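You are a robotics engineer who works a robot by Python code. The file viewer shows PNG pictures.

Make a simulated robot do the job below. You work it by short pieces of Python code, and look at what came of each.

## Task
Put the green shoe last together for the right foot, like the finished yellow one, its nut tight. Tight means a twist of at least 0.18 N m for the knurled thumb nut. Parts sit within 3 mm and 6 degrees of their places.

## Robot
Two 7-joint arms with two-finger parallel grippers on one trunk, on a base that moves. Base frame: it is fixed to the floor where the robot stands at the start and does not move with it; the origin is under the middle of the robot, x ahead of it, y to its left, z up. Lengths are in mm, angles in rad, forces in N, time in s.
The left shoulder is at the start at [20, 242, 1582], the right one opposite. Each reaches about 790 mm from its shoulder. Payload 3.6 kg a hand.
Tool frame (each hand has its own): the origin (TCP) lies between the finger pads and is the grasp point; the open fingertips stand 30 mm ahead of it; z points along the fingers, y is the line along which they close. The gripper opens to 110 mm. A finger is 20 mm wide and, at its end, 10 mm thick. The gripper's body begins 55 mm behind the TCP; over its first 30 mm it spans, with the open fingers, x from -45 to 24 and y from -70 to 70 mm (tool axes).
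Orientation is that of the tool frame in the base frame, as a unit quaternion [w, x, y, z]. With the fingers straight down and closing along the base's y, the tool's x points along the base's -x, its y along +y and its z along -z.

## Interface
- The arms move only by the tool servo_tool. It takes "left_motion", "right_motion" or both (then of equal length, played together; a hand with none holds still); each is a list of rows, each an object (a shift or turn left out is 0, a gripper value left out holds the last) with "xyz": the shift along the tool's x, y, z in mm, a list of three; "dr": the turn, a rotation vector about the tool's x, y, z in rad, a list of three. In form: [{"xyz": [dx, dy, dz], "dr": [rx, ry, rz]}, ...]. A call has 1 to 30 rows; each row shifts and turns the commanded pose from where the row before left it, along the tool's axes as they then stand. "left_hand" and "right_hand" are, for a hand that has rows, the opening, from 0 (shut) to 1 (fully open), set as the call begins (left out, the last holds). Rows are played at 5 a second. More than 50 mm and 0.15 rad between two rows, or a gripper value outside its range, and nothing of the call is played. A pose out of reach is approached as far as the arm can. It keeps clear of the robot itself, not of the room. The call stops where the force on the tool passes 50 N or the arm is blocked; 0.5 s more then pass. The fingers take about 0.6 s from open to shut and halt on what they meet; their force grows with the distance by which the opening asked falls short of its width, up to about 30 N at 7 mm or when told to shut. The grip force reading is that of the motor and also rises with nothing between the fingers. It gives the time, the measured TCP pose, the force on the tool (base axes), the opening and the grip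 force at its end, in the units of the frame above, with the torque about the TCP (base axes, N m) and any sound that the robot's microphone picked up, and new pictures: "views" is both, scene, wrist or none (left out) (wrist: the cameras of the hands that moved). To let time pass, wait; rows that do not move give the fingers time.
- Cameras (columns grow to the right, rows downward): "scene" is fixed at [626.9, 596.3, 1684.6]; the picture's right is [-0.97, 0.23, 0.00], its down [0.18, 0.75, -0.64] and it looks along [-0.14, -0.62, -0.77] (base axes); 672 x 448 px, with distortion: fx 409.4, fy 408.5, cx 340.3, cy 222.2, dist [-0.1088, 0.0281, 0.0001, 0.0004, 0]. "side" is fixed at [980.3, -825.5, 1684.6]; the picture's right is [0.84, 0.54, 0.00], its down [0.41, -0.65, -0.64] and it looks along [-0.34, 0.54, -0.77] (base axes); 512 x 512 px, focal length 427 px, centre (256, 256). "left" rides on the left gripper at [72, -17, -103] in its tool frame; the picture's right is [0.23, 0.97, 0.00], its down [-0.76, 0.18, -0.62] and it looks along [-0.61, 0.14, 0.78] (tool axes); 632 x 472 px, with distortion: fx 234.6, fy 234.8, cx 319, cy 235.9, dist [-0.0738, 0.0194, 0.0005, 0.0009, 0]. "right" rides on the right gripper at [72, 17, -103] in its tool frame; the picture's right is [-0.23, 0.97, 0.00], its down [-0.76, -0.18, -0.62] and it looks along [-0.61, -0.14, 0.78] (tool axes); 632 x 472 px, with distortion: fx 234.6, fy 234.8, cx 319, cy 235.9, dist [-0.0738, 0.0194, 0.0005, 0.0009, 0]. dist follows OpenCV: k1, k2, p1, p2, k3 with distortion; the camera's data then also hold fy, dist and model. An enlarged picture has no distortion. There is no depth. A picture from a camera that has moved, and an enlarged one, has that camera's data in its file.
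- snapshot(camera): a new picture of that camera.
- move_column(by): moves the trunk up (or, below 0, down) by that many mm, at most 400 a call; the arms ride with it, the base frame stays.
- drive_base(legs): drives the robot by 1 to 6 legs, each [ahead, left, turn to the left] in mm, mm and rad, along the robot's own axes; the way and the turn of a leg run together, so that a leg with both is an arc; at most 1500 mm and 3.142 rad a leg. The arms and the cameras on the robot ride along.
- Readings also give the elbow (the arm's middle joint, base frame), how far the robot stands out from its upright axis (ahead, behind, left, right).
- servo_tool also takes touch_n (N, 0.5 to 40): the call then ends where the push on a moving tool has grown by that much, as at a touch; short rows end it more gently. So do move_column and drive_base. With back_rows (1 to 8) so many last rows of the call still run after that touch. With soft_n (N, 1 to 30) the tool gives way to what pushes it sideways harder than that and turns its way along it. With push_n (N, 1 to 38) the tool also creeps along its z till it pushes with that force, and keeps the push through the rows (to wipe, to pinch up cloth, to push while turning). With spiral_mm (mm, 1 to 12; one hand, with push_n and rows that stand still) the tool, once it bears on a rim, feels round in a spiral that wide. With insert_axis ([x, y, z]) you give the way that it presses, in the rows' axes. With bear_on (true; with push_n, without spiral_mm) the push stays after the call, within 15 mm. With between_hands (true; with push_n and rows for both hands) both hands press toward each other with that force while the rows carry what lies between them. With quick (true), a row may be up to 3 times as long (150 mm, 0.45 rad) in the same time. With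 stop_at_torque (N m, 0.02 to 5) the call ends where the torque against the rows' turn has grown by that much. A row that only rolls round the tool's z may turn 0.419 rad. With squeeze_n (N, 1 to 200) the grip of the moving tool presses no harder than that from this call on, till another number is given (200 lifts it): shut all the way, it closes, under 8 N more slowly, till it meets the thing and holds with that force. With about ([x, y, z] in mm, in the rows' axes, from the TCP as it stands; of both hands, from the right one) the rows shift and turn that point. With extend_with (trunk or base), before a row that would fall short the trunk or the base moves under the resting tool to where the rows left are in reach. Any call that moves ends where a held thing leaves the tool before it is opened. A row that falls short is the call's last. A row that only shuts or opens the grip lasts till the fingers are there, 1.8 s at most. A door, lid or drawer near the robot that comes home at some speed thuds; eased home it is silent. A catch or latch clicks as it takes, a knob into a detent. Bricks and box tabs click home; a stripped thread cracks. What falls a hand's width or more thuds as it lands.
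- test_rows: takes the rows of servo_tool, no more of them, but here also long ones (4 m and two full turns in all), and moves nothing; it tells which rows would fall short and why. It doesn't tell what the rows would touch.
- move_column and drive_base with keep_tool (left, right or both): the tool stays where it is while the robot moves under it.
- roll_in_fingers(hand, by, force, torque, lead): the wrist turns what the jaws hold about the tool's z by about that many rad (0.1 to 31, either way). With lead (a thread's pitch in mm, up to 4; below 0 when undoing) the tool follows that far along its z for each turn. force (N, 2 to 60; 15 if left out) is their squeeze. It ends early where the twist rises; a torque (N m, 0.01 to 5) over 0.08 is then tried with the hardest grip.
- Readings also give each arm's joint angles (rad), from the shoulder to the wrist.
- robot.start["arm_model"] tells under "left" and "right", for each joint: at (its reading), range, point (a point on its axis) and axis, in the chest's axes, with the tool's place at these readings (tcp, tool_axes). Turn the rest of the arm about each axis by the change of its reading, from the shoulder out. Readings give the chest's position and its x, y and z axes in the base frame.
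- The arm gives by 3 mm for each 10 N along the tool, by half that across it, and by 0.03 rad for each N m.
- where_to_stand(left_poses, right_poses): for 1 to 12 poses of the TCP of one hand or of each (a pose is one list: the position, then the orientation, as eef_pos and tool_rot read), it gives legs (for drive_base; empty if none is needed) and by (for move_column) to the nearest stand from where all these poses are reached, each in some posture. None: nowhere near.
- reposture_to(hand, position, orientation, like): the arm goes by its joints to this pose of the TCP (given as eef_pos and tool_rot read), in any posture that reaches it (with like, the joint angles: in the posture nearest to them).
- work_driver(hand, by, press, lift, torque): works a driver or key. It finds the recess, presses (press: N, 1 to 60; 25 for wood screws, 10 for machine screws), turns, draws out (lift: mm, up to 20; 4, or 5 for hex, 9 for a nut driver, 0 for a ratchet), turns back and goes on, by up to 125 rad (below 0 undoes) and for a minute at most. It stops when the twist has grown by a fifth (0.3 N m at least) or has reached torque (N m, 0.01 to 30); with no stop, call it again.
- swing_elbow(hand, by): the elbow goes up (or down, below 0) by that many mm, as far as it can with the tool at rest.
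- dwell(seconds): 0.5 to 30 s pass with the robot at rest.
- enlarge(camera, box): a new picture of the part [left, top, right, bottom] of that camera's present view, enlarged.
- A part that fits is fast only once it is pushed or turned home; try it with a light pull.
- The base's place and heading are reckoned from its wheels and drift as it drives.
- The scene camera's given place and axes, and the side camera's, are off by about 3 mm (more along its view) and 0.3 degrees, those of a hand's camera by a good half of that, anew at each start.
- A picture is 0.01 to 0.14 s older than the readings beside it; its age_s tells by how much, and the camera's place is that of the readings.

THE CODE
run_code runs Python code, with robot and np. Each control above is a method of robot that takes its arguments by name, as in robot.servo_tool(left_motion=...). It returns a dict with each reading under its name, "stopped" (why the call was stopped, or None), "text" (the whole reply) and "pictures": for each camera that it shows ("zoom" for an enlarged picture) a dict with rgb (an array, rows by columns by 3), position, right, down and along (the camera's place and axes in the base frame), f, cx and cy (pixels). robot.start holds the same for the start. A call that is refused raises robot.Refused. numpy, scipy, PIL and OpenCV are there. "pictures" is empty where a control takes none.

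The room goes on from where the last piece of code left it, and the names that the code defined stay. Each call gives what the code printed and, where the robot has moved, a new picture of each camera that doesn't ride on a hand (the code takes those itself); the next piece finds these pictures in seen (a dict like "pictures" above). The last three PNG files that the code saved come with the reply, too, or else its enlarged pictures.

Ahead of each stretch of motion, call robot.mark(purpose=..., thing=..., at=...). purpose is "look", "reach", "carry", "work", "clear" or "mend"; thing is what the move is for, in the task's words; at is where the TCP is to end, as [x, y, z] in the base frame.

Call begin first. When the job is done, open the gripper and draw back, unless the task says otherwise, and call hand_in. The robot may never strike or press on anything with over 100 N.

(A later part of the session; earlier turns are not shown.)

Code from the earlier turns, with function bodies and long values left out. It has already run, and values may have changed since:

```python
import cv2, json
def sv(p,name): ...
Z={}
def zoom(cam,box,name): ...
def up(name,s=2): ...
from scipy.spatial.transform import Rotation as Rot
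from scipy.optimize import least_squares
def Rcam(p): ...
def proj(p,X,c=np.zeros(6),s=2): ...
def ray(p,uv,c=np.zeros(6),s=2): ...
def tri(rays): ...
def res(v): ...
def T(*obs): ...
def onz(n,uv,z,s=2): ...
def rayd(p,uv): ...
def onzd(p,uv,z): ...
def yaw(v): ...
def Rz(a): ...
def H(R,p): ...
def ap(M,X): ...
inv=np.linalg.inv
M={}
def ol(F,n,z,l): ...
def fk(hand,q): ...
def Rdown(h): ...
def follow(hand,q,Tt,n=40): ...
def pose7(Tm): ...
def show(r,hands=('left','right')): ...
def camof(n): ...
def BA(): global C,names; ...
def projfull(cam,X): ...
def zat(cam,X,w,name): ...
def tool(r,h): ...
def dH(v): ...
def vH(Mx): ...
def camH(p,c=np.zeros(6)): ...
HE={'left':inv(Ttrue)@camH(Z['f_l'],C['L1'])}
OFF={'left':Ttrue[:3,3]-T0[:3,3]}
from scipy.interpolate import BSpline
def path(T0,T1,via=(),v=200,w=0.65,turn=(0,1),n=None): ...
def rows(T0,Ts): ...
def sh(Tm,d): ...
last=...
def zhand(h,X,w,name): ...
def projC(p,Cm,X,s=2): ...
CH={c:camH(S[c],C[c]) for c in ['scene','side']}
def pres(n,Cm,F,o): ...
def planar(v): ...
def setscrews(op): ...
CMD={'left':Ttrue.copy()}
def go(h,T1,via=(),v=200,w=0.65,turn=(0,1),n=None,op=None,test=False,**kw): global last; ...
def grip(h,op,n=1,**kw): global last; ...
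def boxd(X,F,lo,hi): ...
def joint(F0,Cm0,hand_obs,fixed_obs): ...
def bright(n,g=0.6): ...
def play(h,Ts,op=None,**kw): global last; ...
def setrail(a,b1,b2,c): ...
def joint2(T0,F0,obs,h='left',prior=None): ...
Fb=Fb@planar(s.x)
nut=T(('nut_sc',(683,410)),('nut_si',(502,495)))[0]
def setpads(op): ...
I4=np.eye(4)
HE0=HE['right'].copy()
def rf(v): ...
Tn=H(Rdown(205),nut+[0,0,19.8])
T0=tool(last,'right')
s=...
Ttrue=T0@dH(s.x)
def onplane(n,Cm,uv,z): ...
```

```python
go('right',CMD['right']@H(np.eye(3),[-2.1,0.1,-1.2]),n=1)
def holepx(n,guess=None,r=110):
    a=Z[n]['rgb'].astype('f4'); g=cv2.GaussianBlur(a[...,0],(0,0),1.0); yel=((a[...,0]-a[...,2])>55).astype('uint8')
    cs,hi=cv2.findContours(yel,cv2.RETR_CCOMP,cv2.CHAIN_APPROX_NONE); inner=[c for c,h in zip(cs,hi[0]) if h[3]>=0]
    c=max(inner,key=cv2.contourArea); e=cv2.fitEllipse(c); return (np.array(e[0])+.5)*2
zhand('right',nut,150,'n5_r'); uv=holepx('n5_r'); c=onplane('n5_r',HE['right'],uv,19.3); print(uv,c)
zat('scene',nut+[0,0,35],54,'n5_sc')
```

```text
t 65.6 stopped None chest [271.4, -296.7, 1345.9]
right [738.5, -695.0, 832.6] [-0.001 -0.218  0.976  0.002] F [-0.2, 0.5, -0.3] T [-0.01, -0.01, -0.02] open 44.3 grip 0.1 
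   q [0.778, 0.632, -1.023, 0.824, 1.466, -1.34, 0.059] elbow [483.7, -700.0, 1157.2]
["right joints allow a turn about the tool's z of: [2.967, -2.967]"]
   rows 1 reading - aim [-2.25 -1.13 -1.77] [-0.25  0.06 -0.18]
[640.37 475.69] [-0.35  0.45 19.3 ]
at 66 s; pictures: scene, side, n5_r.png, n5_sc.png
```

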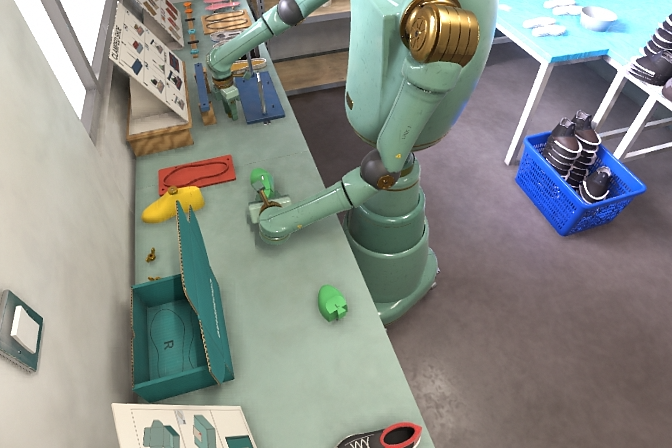

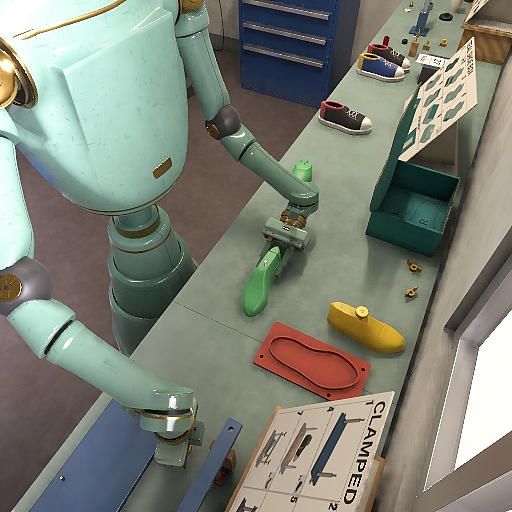

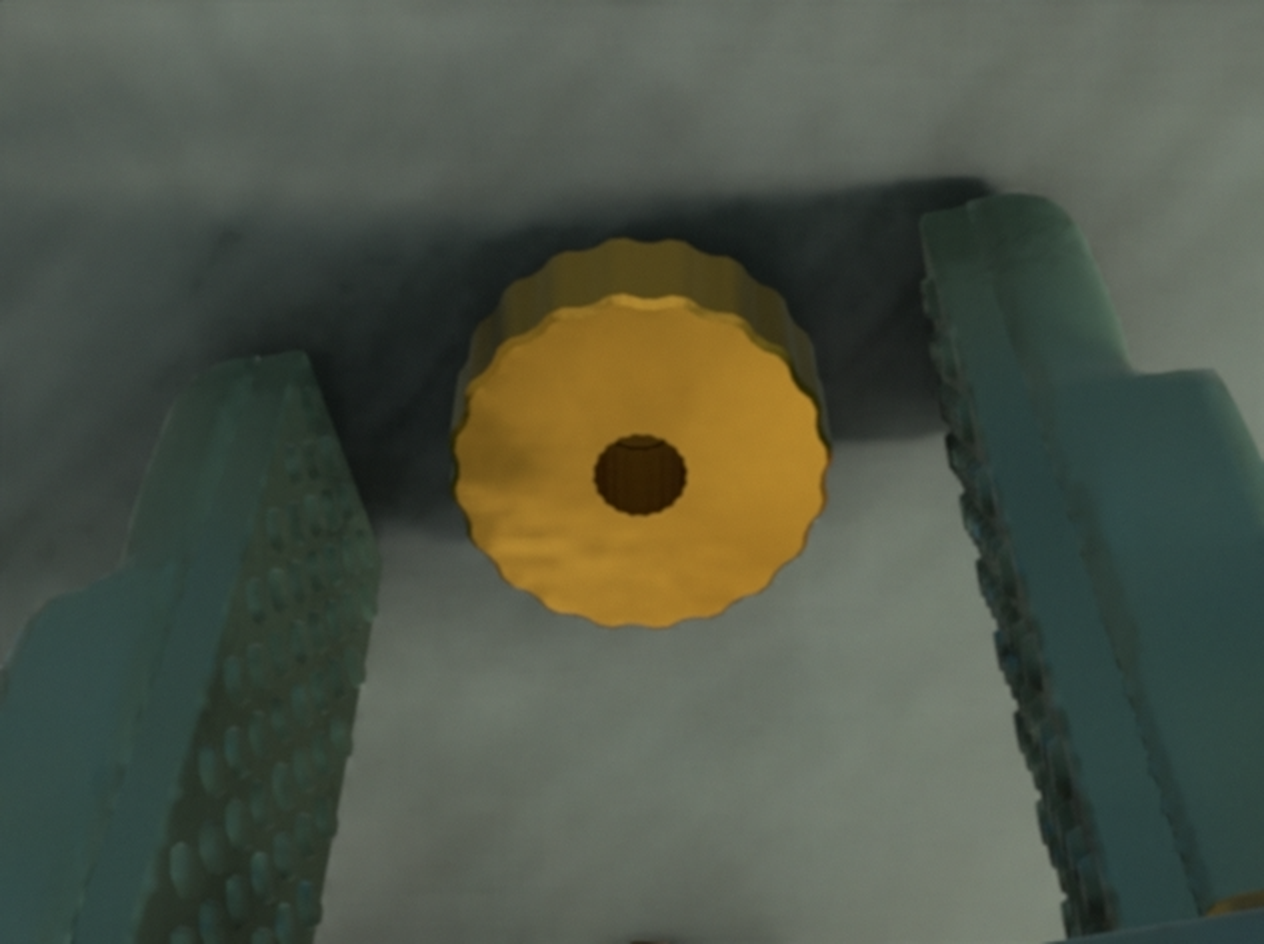

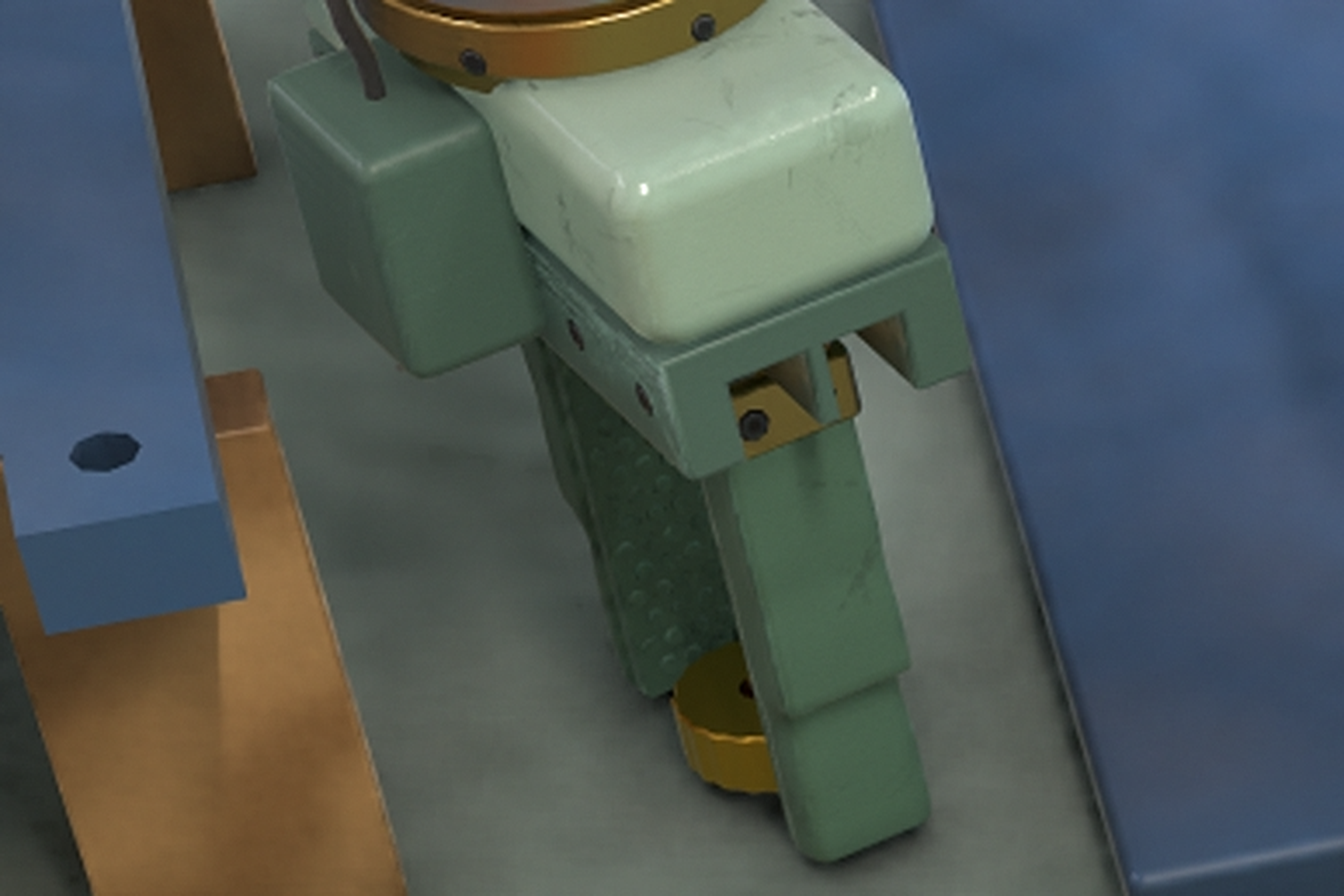

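```python
grip('right',0)
zhand('right',nut,150,'n6_r'); uv=holepx('n6_r'); c=onplane('n6_r',HE['right'],uv,19.3); print(uv,c)
zat('scene',ap(Fb,[-15,0,42]),60,'k2_sc'); zat('side',ap(Fb,[-55,0,75]),100,'k2_si')
```

```text
t 66.4 stopped None chest [271.3, -296.7, 1345.9]
right [739.5, -694.9, 831.3] [-0.002 -0.218  0.976  0.002] F [-0.7, -0.8, 0.7] T [0.01, -0.02, 0.01] open 25.2 grip 31.2 
   q [0.78, 0.628, -1.023, 0.819, 1.466, -1.34, 0.058] elbow [482.0, -699.0, 1158.8]
["right joints allow a turn about the tool's z of: [2.967, -2.967]"]
[635.01 478.21] [-0.46  0.04 19.3 ]
at 66 s; pictures: scene, side, n6_r.png, k2_sc.png, k2_si.png
```

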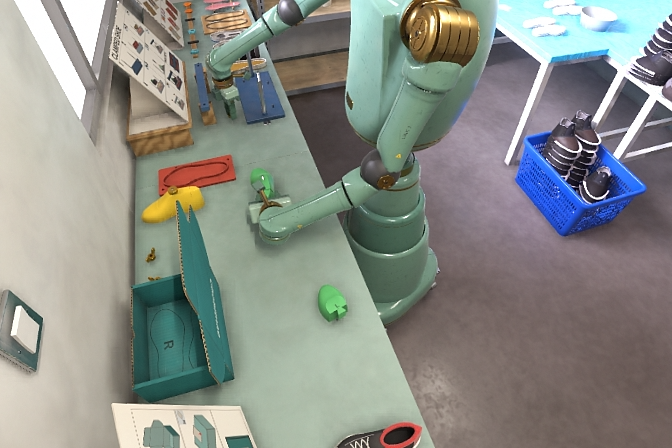

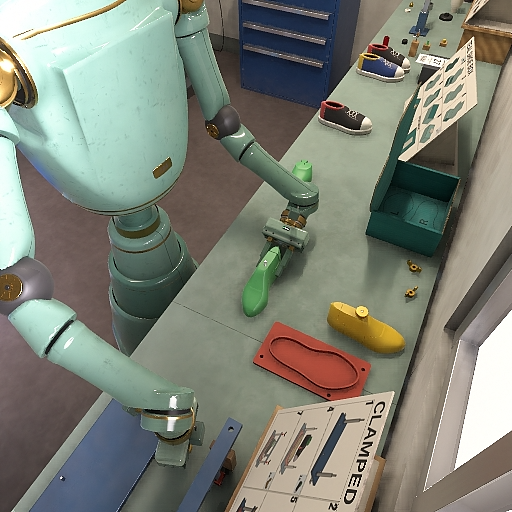

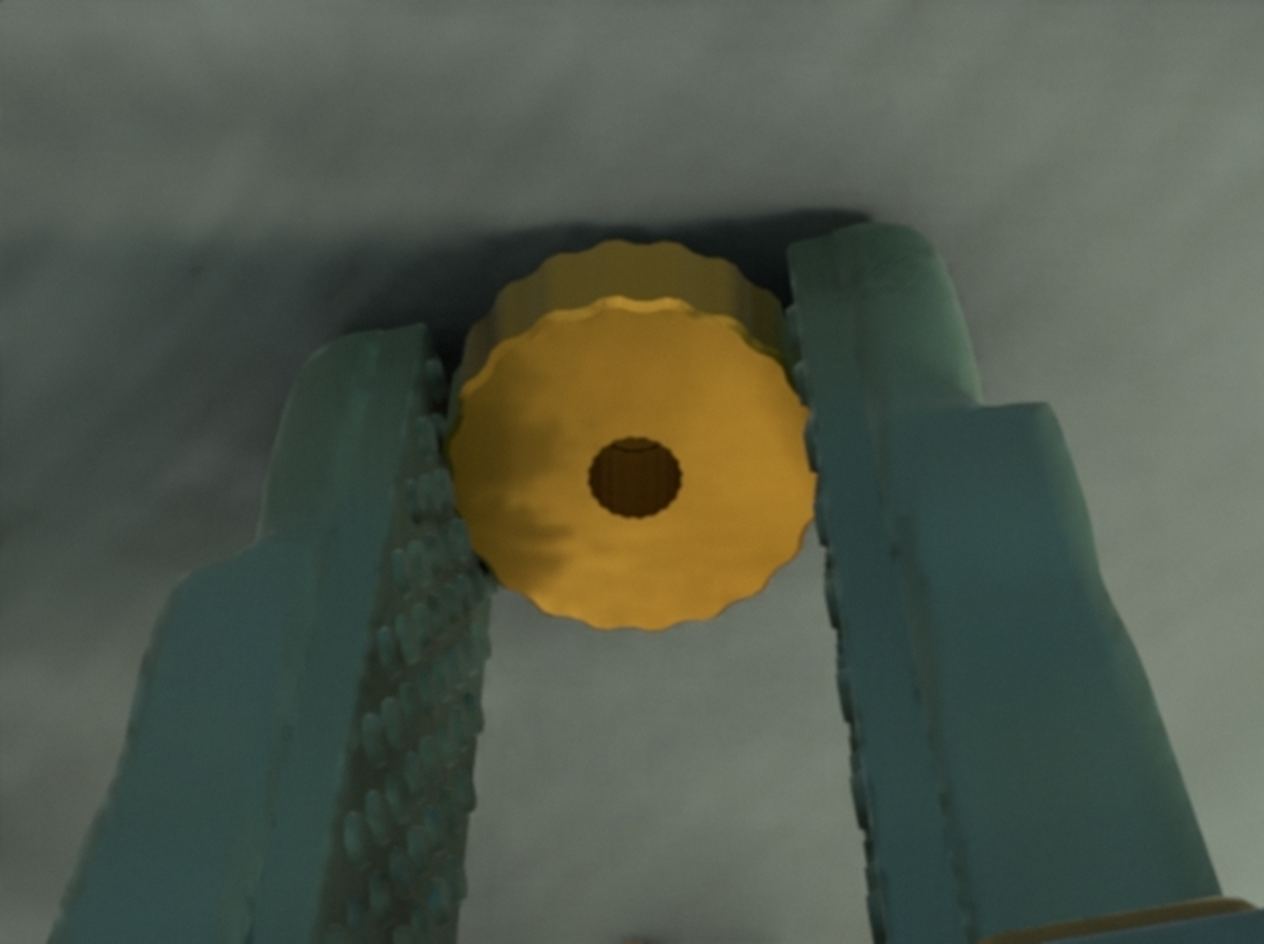

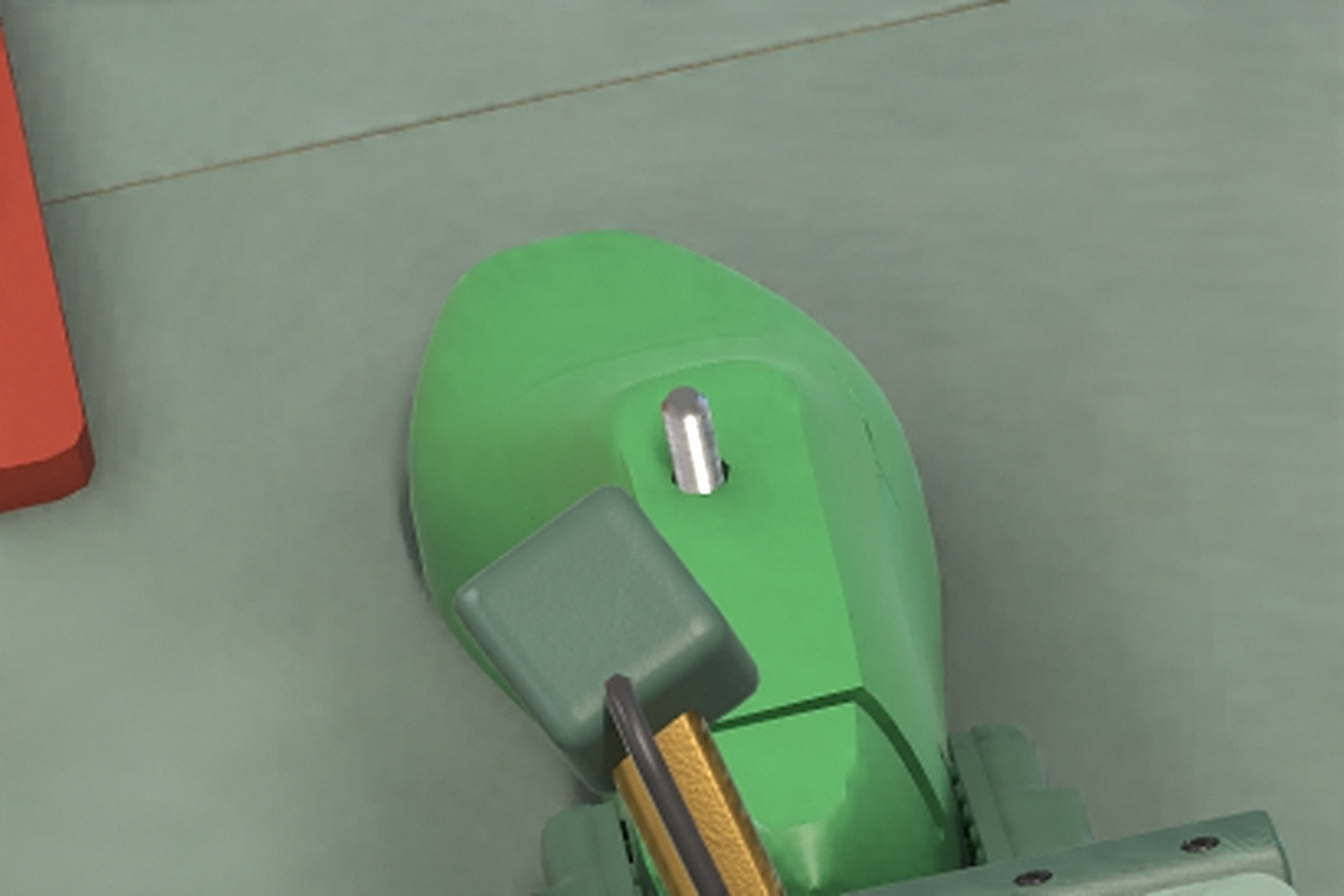

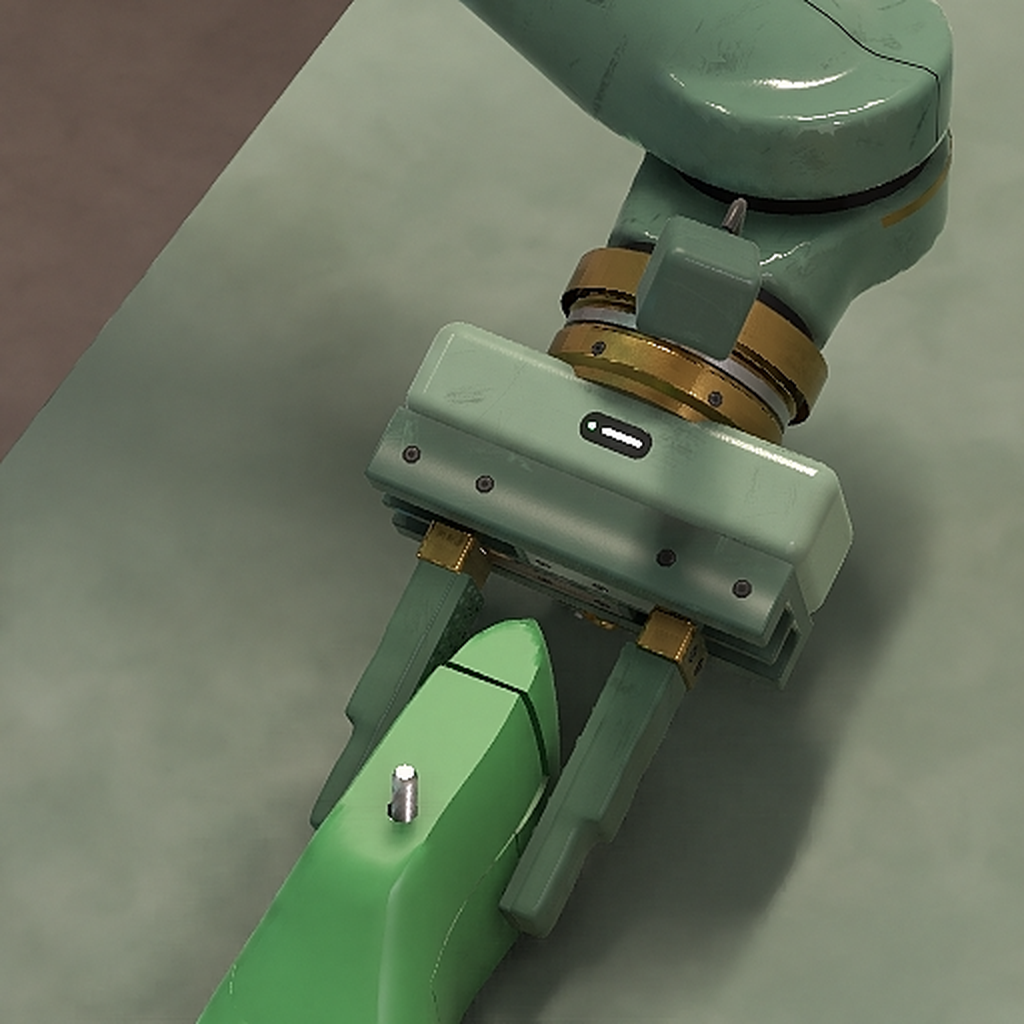

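```python
stud,e=T(('k2_sc',(685.5,399)),('k2_si',(405,772))); print('stud',stud,e)
print('cam corners',T(('k2_sc',(614,492)),('k2_si',(661,250))),T(('k2_sc',(462,600)),('k2_si',(750,282))),T(('k2_sc',(619,684)),('k2_si',(739,205))))
CMD['right']=H(Rot.from_matrix([CMD['right'][:3,:3],tool(last,'right')[:3,:3]]).mean().as_matrix(),[734.7,-696.3,835.7])
T0=CMD['right']; p0=T0[:3,3]; p1=stud+[0,0,33.3+9]
via=[p0+[0,0,70],p0+[3,10,125],[735,-520,965],p1+[12,-50,22]]
cp=np.array([p0,*via,p1]); kn=np.r_[0,0,np.linspace(0,1,len(cp)-1),1,1]; X=BSpline(kn,cp,2)(np.linspace(0,1,400)); sl=np.r_[0,np.cumsum(np.linalg.norm(np.diff(X,axis=0),axis=1))]
st=np.ones(30); st[[0,1]]=[.5,1]; st[-4:]=[.85,.65,.4,.2]; ss=np.cumsum(st)/st.sum()*sl[-1]
ra=np.ones(30); ra[:3]=[0,.3,.7]; ra[-2:]=[.6,.25]; ra=np.cumsum(ra)/ra.sum()
Tcar=[H(Rdown(205+215*a),[np.interp(t,sl,X[:,i]) for i in range(3)]) for t,a in zip(ss,ra)]
rw=rows(T0,Tcar); print(max(np.linalg.norm(r['dr']) for r in rw),robot.test_rows(right_motion=rw)['text'])
q=last['right_joint angles']; ch=np.array(last['chest position'])
for x in Tcar[::2]+[Tcar[-1]]:
    q,e,pts=follow('right',q,sh(x,-ch),8); pts=pts+ch; seg=np.linspace(pts[3],pts[5],30)
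    print(x[:3,3].round(0),'cam',ap(x,[85,20,-112]).round(0),'forearm-post',np.linalg.norm(seg-[617,-659,986],axis=1).min().round(0),q)
```

```text
stud [ 654.85 -269.45  884.1 ] [0.1, 0.1]
cam corners (array([ 659.93, -164.11,  969.56]), [1.39, 1.39]) (array([ 679.27, -156.7 ,  963.54]), [0.74, 0.74]) (array([ 664.31, -137.16,  965.26]), [0.36, 0.36])
0.13975634606286222 every row is in reach
[ 735. -696.  846.] cam [ 649. -714.  958.] forearm-post 105.0 [ 0.73  0.67 -1.04  0.91  1.48 -1.37  0.12]
[ 735. -695.  885.] cam [ 653. -725.  997.] forearm-post 134.0 [ 0.75  0.76 -1.03  1.09  1.53 -1.48  0.1 ]
[ 736. -693.  924.] cam [ 665. -744. 1036.] forearm-post 164.0 [ 0.79  0.83 -1.03  1.22  1.59 -1.59 -0.08]
[ 737. -670.  953.] cam [ 683. -739. 1065.] forearm-post 183.0 [ 0.83  0.85 -1.04  1.33  1.64 -1.68 -0.23]
[ 737. -632.  961.] cam [ 704. -712. 1073.] forearm-post 185.0 [ 0.85  0.81 -1.06  1.41  1.64 -1.73 -0.38]
[ 736. -592.  963.] cam [ 727. -679. 1075.] forearm-post 185.0 [ 0.86  0.75 -1.09  1.45  1.63 -1.77 -0.55]
[ 733. -553.  963.] cam [ 748. -639. 1075.] forearm-post 187.0 [ 0.87  0.69 -1.12  1.48  1.62 -1.8  -0.72]
[ 726. -514.  962.] cam [ 765. -592. 1074.] forearm-post 189.0 [ 0.88  0.62 -1.15  1.51  1.6  -1.83 -0.89]
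[ 718. -475.  961.] cam [ 776. -540. 1073.] forearm-post 191.0 [ 0.88  0.55 -1.18  1.53  1.59 -1.86 -1.07]
[ 707. -438.  958.] cam [ 781. -484. 1070.] forearm-post 194.0 [ 0.88  0.48 -1.21  1.54  1.57 -1.88 -1.26]
[ 694. -400.  955.] cam [ 778. -424. 1067.] forearm-post 196.0 [ 0.88  0.4  -1.25  1.54  1.56 -1.9  -1.45]
[ 682. -363.  950.] cam [ 769. -363. 1062.] forearm-post 199.0 [ 0.88  0.32 -1.28  1.52  1.54 -1.91 -1.65]
[ 670. -326.  944.] cam [ 754. -302. 1056.] forearm-post 203.0 [ 0.88  0.23 -1.32  1.47  1.51 -1.9  -1.88]
[ 661. -292.  935.] cam [ 735. -246. 1047.] forearm-post 213.0 [ 0.87  0.13 -1.35  1.4   1.47 -1.88 -2.13]
[ 656. -273.  928.] cam [ 718. -212. 1040.] forearm-post 221.0 [ 0.87  0.08 -1.37  1.35  1.45 -1.85 -2.35]
[ 655. -269.  926.] cam [ 715. -206. 1038.] forearm-post 223.0 [ 0.87  0.07 -1.37  1.34  1.45 -1.85 -2.39]
at 66 s; pictures: scene, side
```

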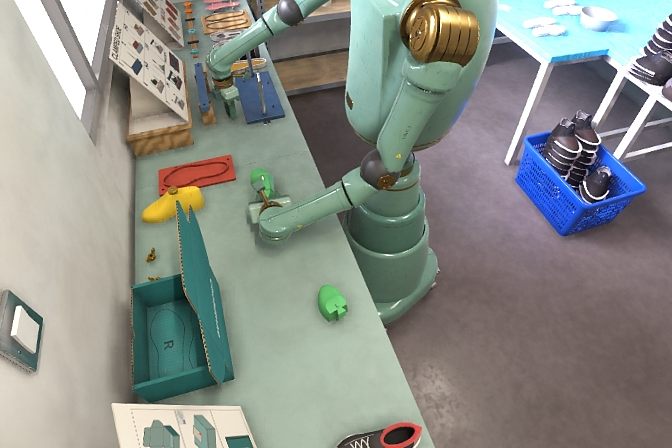

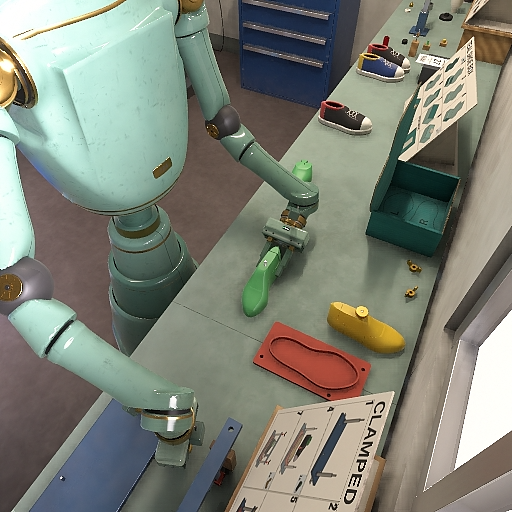

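```python
robot.mark(purpose='carry',thing='knurled thumb nut',at=(stud+[0,0,32]).tolist())
play('right',Tcar); show(last,['left'])
zhand('right',stud+[0,0,15],200,'n7_r'); zat('scene',stud+[0,0,55],90,'n7_sc'); zat('side',stud+[0,0,55],76,'n7_si')
```

```text
t 72.9 stopped None chest [271.4, -296.5, 1345.9]
right [657.0, -266.1, 922.7] [ 0.002  0.866  0.501 -0.001] F [0.3, 0.0, -1.1] T [-0.02, 0.01, 0.02] open 25.2 grip 29.9 
   q [0.916, 0.058, -1.379, 1.311, 1.438, -1.833, -2.402] elbow [537.1, -525.2, 1151.0]
["right joints allow a turn about the tool's z of: [5.585, -0.524]"]
   reading - aim [-1.65  2.15 -0.7 ]
t 72.9 stopped None chest [271.4, -296.5, 1345.9]
left [652.5, -225.2, 830.5] [ 0.368  0.613 -0.581  0.39 ] F [0.2, 0.6, 0.4] T [0.12, -0.07, -0.01] open 42.3 grip 29.6 
   q [0.269, 0.023, -0.045, 0.958, 1.695, -1.604, 1.719] elbow [390.1, -49.1, 1047.6]
["right joints allow a turn about the tool's z of: [5.585, -0.524]"]
at 73 s; pictures: scene, side, n7_r.png, n7_sc.png, n7_si.png
```

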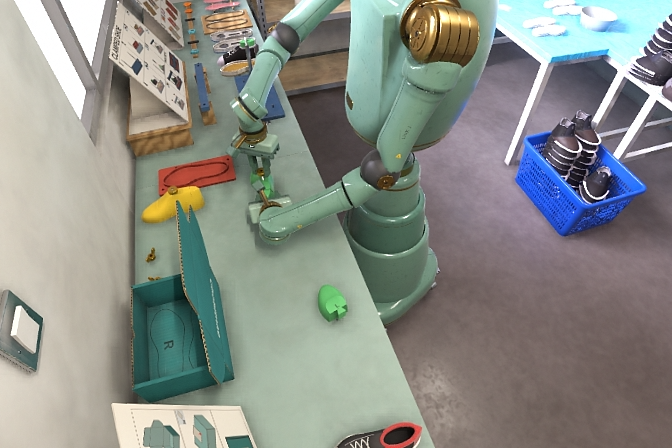

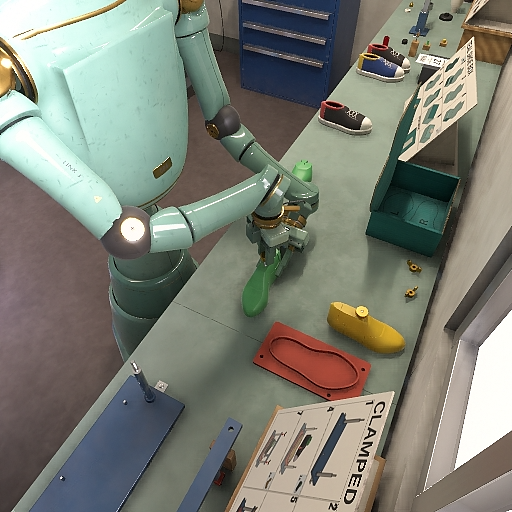

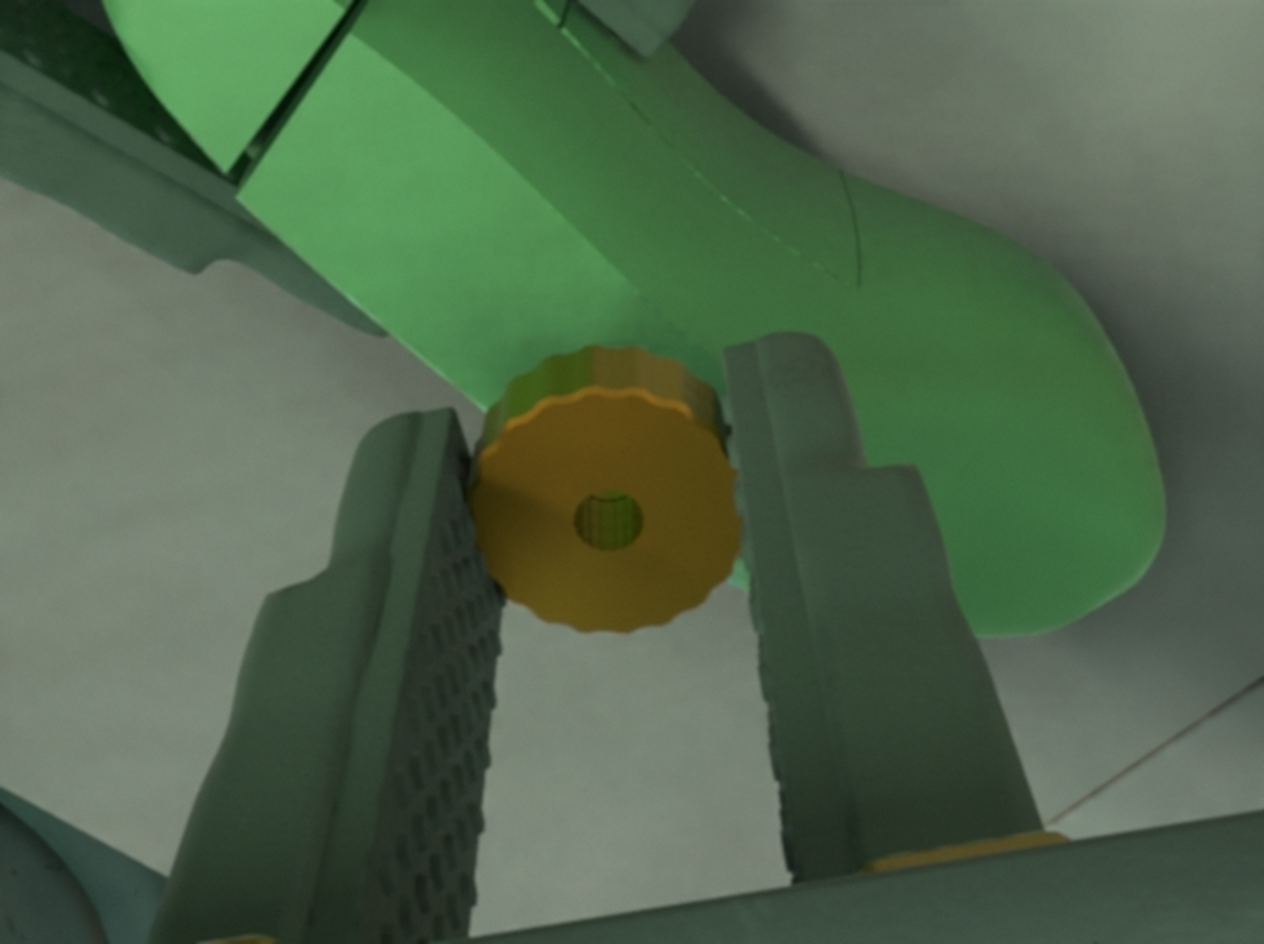

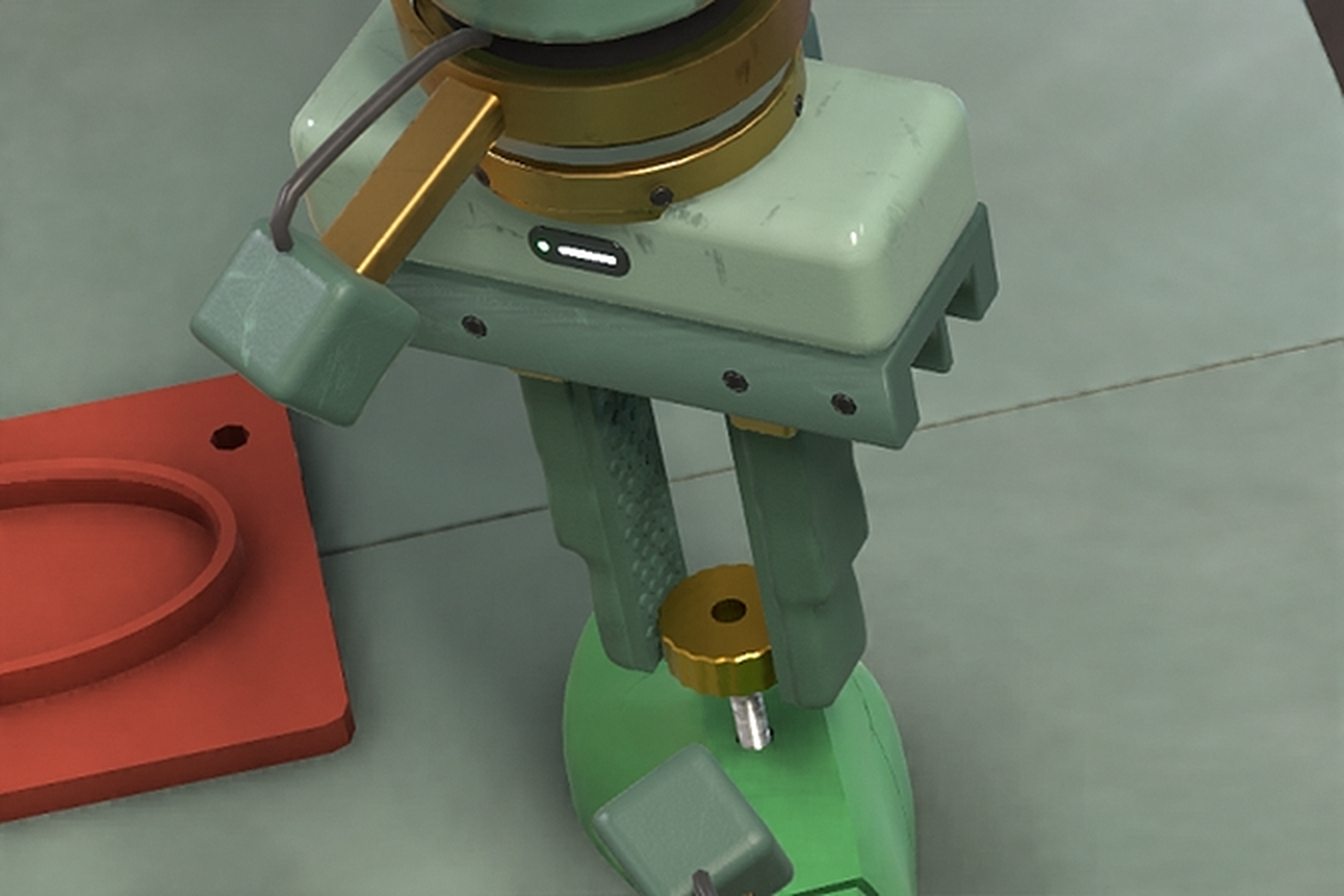

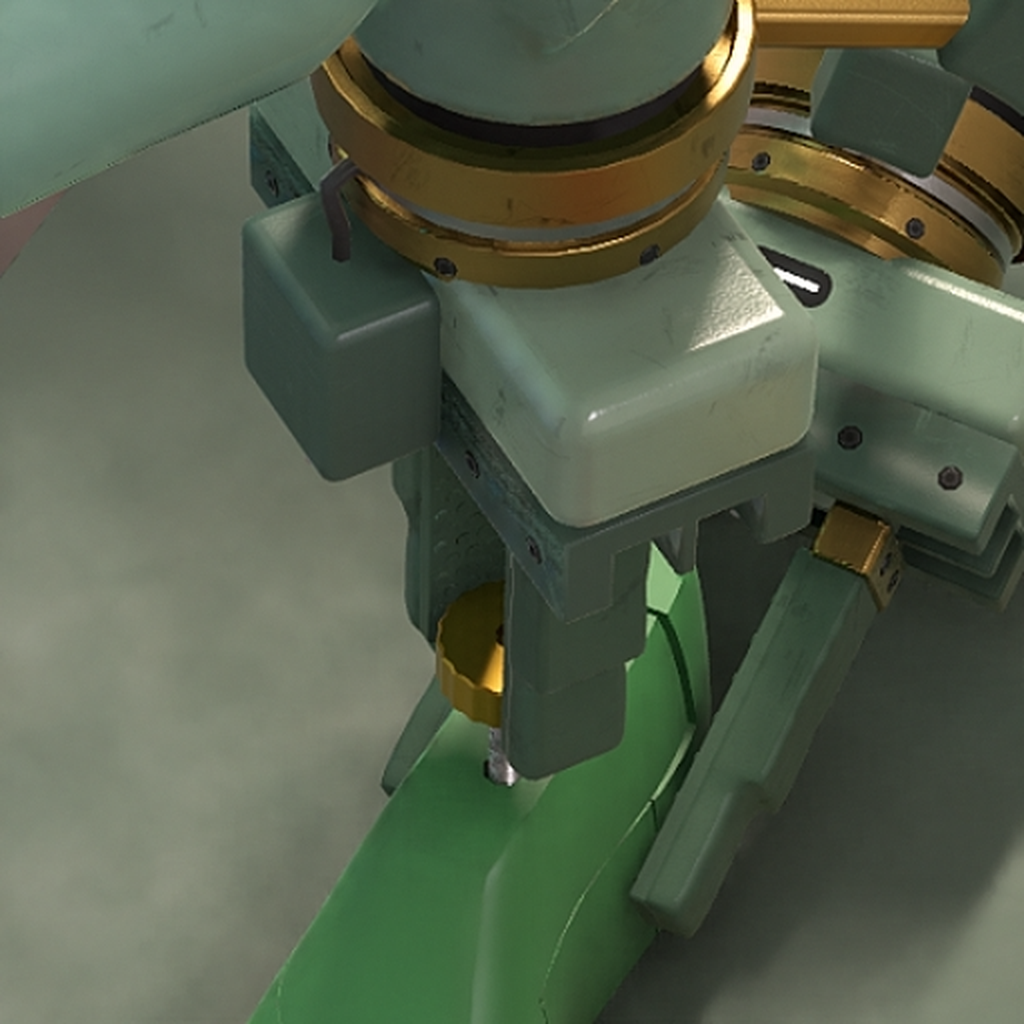

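```python
zhand('left',stud+[0,0,3],130,'n7_l')
```

```text
at 73 s; pictures: n7_l.png
```

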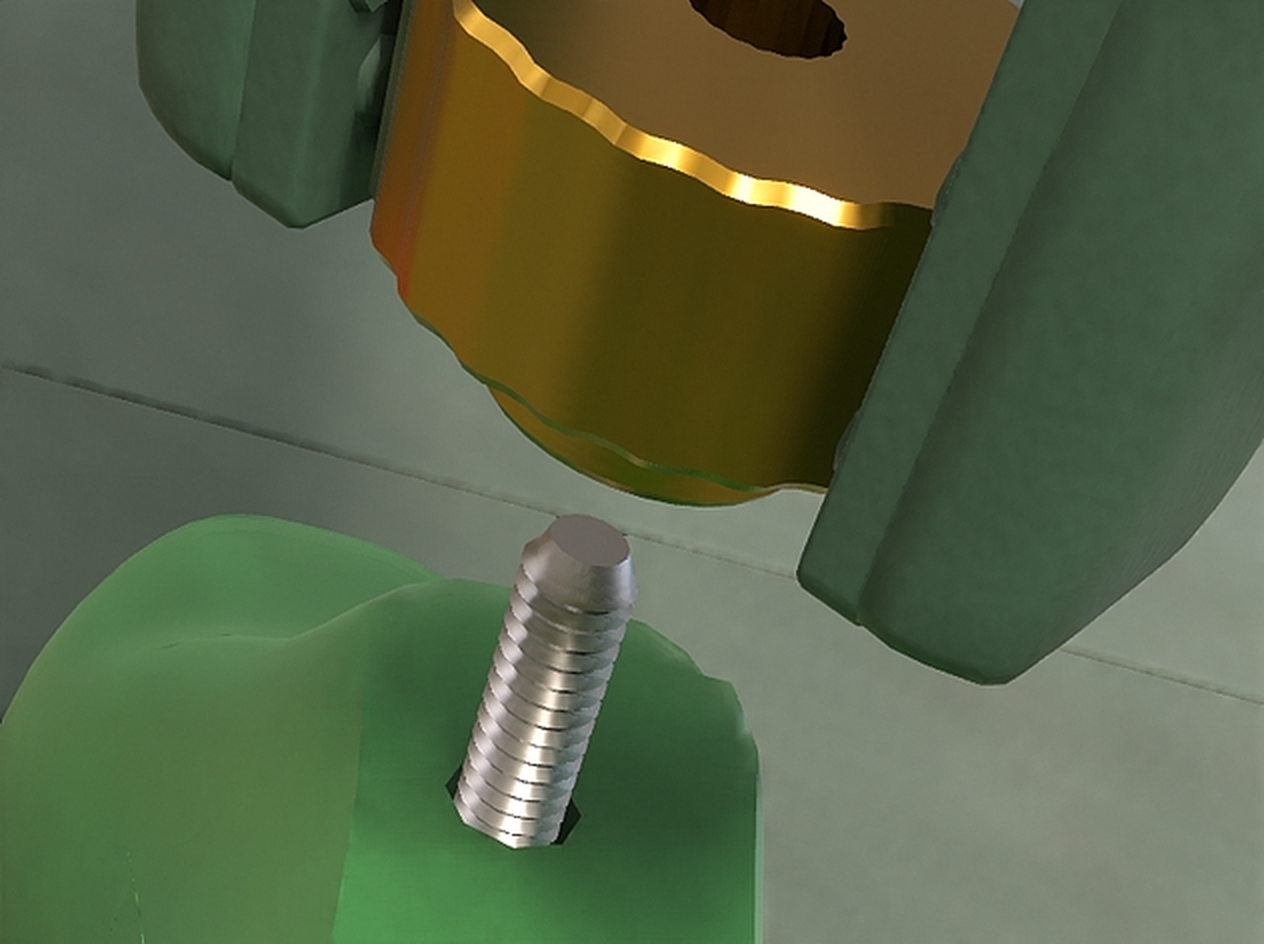

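```python
def rf(v):
    Tt=CMD['right']@dH(v); M['nt']=v[6:9]
    return np.r_[pres('n7_sc',CH['scene'],Tt,dict(rf2=(474,326),rf1=(735,381),rf0=(844,404),nt=(728.5,610.5))),pres('n7_si',CH['side'],Tt,dict(rb0=(273,183),rb2=(472,461),rb3=(533,548))),pres('n7_r',HE['right'],I4,dict(nt=(608.5,520.5)))]
s=least_squares(rf,np.r_[np.zeros(6),0,0,19.3],x_scale=[1,1,1,.01,.01,.01,1,1,1]); rf(s.x); Ttrue=CMD['right']@dH(s.x)
print(s.fun.round(1),np.sqrt(np.diag(inv(s.jac.T@s.jac))).round(3))
print('nut in tool',s.x[6:],'tool vs aim',vH(dH(s.x)),'nut bottom - stud',ap(Ttrue,s.x[6:]+[0,0,14])-stud,'top',ap(Ttrue,s.x[6:])-stud,'off',Ttrue[:3,3]-tool(last,'right')[:3,3])
print('stud check',projC(Z['n7_sc'],CH['scene'],stud-[0,0,14]),projC(Z['n7_si'],CH['side'],stud-[0,0,14]))
# left camera pose from its hand's screws and the stud
M['st']=stud; TL0=sh(tool(last,'left'),OFF['left'])
s2=least_squares(lambda v:np.r_[pres('k2_si',CH['side'],TL0@dH(v),dict(rf3=(411.5,454),rf2=(485,484),rf1=(666.5,557.5),rf0=(742,588))),pres('n7_si',CH['side'],TL0@dH(v),dict(rf1=(850,437),rf0=(950,477))),pres('k2_sc',CH['scene'],TL0@dH(v),dict(rf2=(1034,878),rf3=(1200,844))),pres('n7_l',TL0@dH(v)@HE['left'],I4,dict(st=(590,541)))/3,v[3:]/.01],np.zeros(6),x_scale=[1,1,1,.01,.01,.01]); CL=TL0@dH(s2.x)@HE['left']; print(s2.fun.round(1),vH(dH(s2.x)))
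zt=ap(Ttrue,s.x[6:])[2]; print('left cam: nut top',onplane('n7_l',CL,(767,17),zt)-stud)
```

```text
[ 0.4 -0.6  0.2  0.2 -0.4  0.4  0.  -0.  -0.4 -0.5  0.1  0.8  0.4 -0.3  0.  -0. ] [0.26 0.24 0.1  0.   0.   0.   0.33 0.1  0.55]
nut in tool [-0.46  0.04 19.39] tool vs aim [ 2.27 -0.95  1.59 -0.32 -0.02  0.09] nut bottom - stud [0.28 1.92 7.32] top [ 0.21  1.96 21.32] off [-1.83 -0.91  2.1 ]
stud check [756.08 737.38] [504.   767.87]
[ 0.3 -0.3 -0.4 -0.7 -0.5 -0.4 -0.1  0.  -0.8 -0.3 -0.8  0.4 -0.7  0.2 -0.1  0.5  0.6  0.2 -0.3 -0.1  0.2] [-0.37  0.26 -2.57 -0.16 -0.06  0.14]
left cam: nut top [-0.24  2.67 21.32]
at 73 s; pictures: none, as the robot has not moved
```

```python
NT=s.x[6:9].copy(); OFF['right']=np.array([-2.0,-1.0,2.3]); CMD['right']=H(CMD['right'][:3,:3],Ttrue[:3,3])
go('right',sh(CMD['right'],[-0.1,-1.9,-5.8]),n=3)
zhand('left',stud+[0,0,6],150,'n8_l'); zat('scene',stud+[0,0,50],78,'n8_sc'); zat('side',stud+[0,0,55],64,'n8_si')
```

```text
t 73.8 stopped None chest [271.4, -296.5, 1345.9]
right [656.9, -269.7, 916.4] [ 0.002  0.866  0.5   -0.001] F [-0.5, 0.1, 0.1] T [0.01, 0.01, -0.01] open 25.2 grip 29.4 
   q [0.909, 0.063, -1.381, 1.304, 1.428, -1.817, -2.414] elbow [535.4, -526.8, 1146.4]
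["right joints allow a turn about the tool's z of: [5.585, -0.524]"]
   rows 3 reading - aim [-0.17 -1.79 -0.3 ] [-0.14 -0.21 -0.  ]
at 74 s; pictures: scene, side, n8_l.png, n8_sc.png, n8_si.png
```

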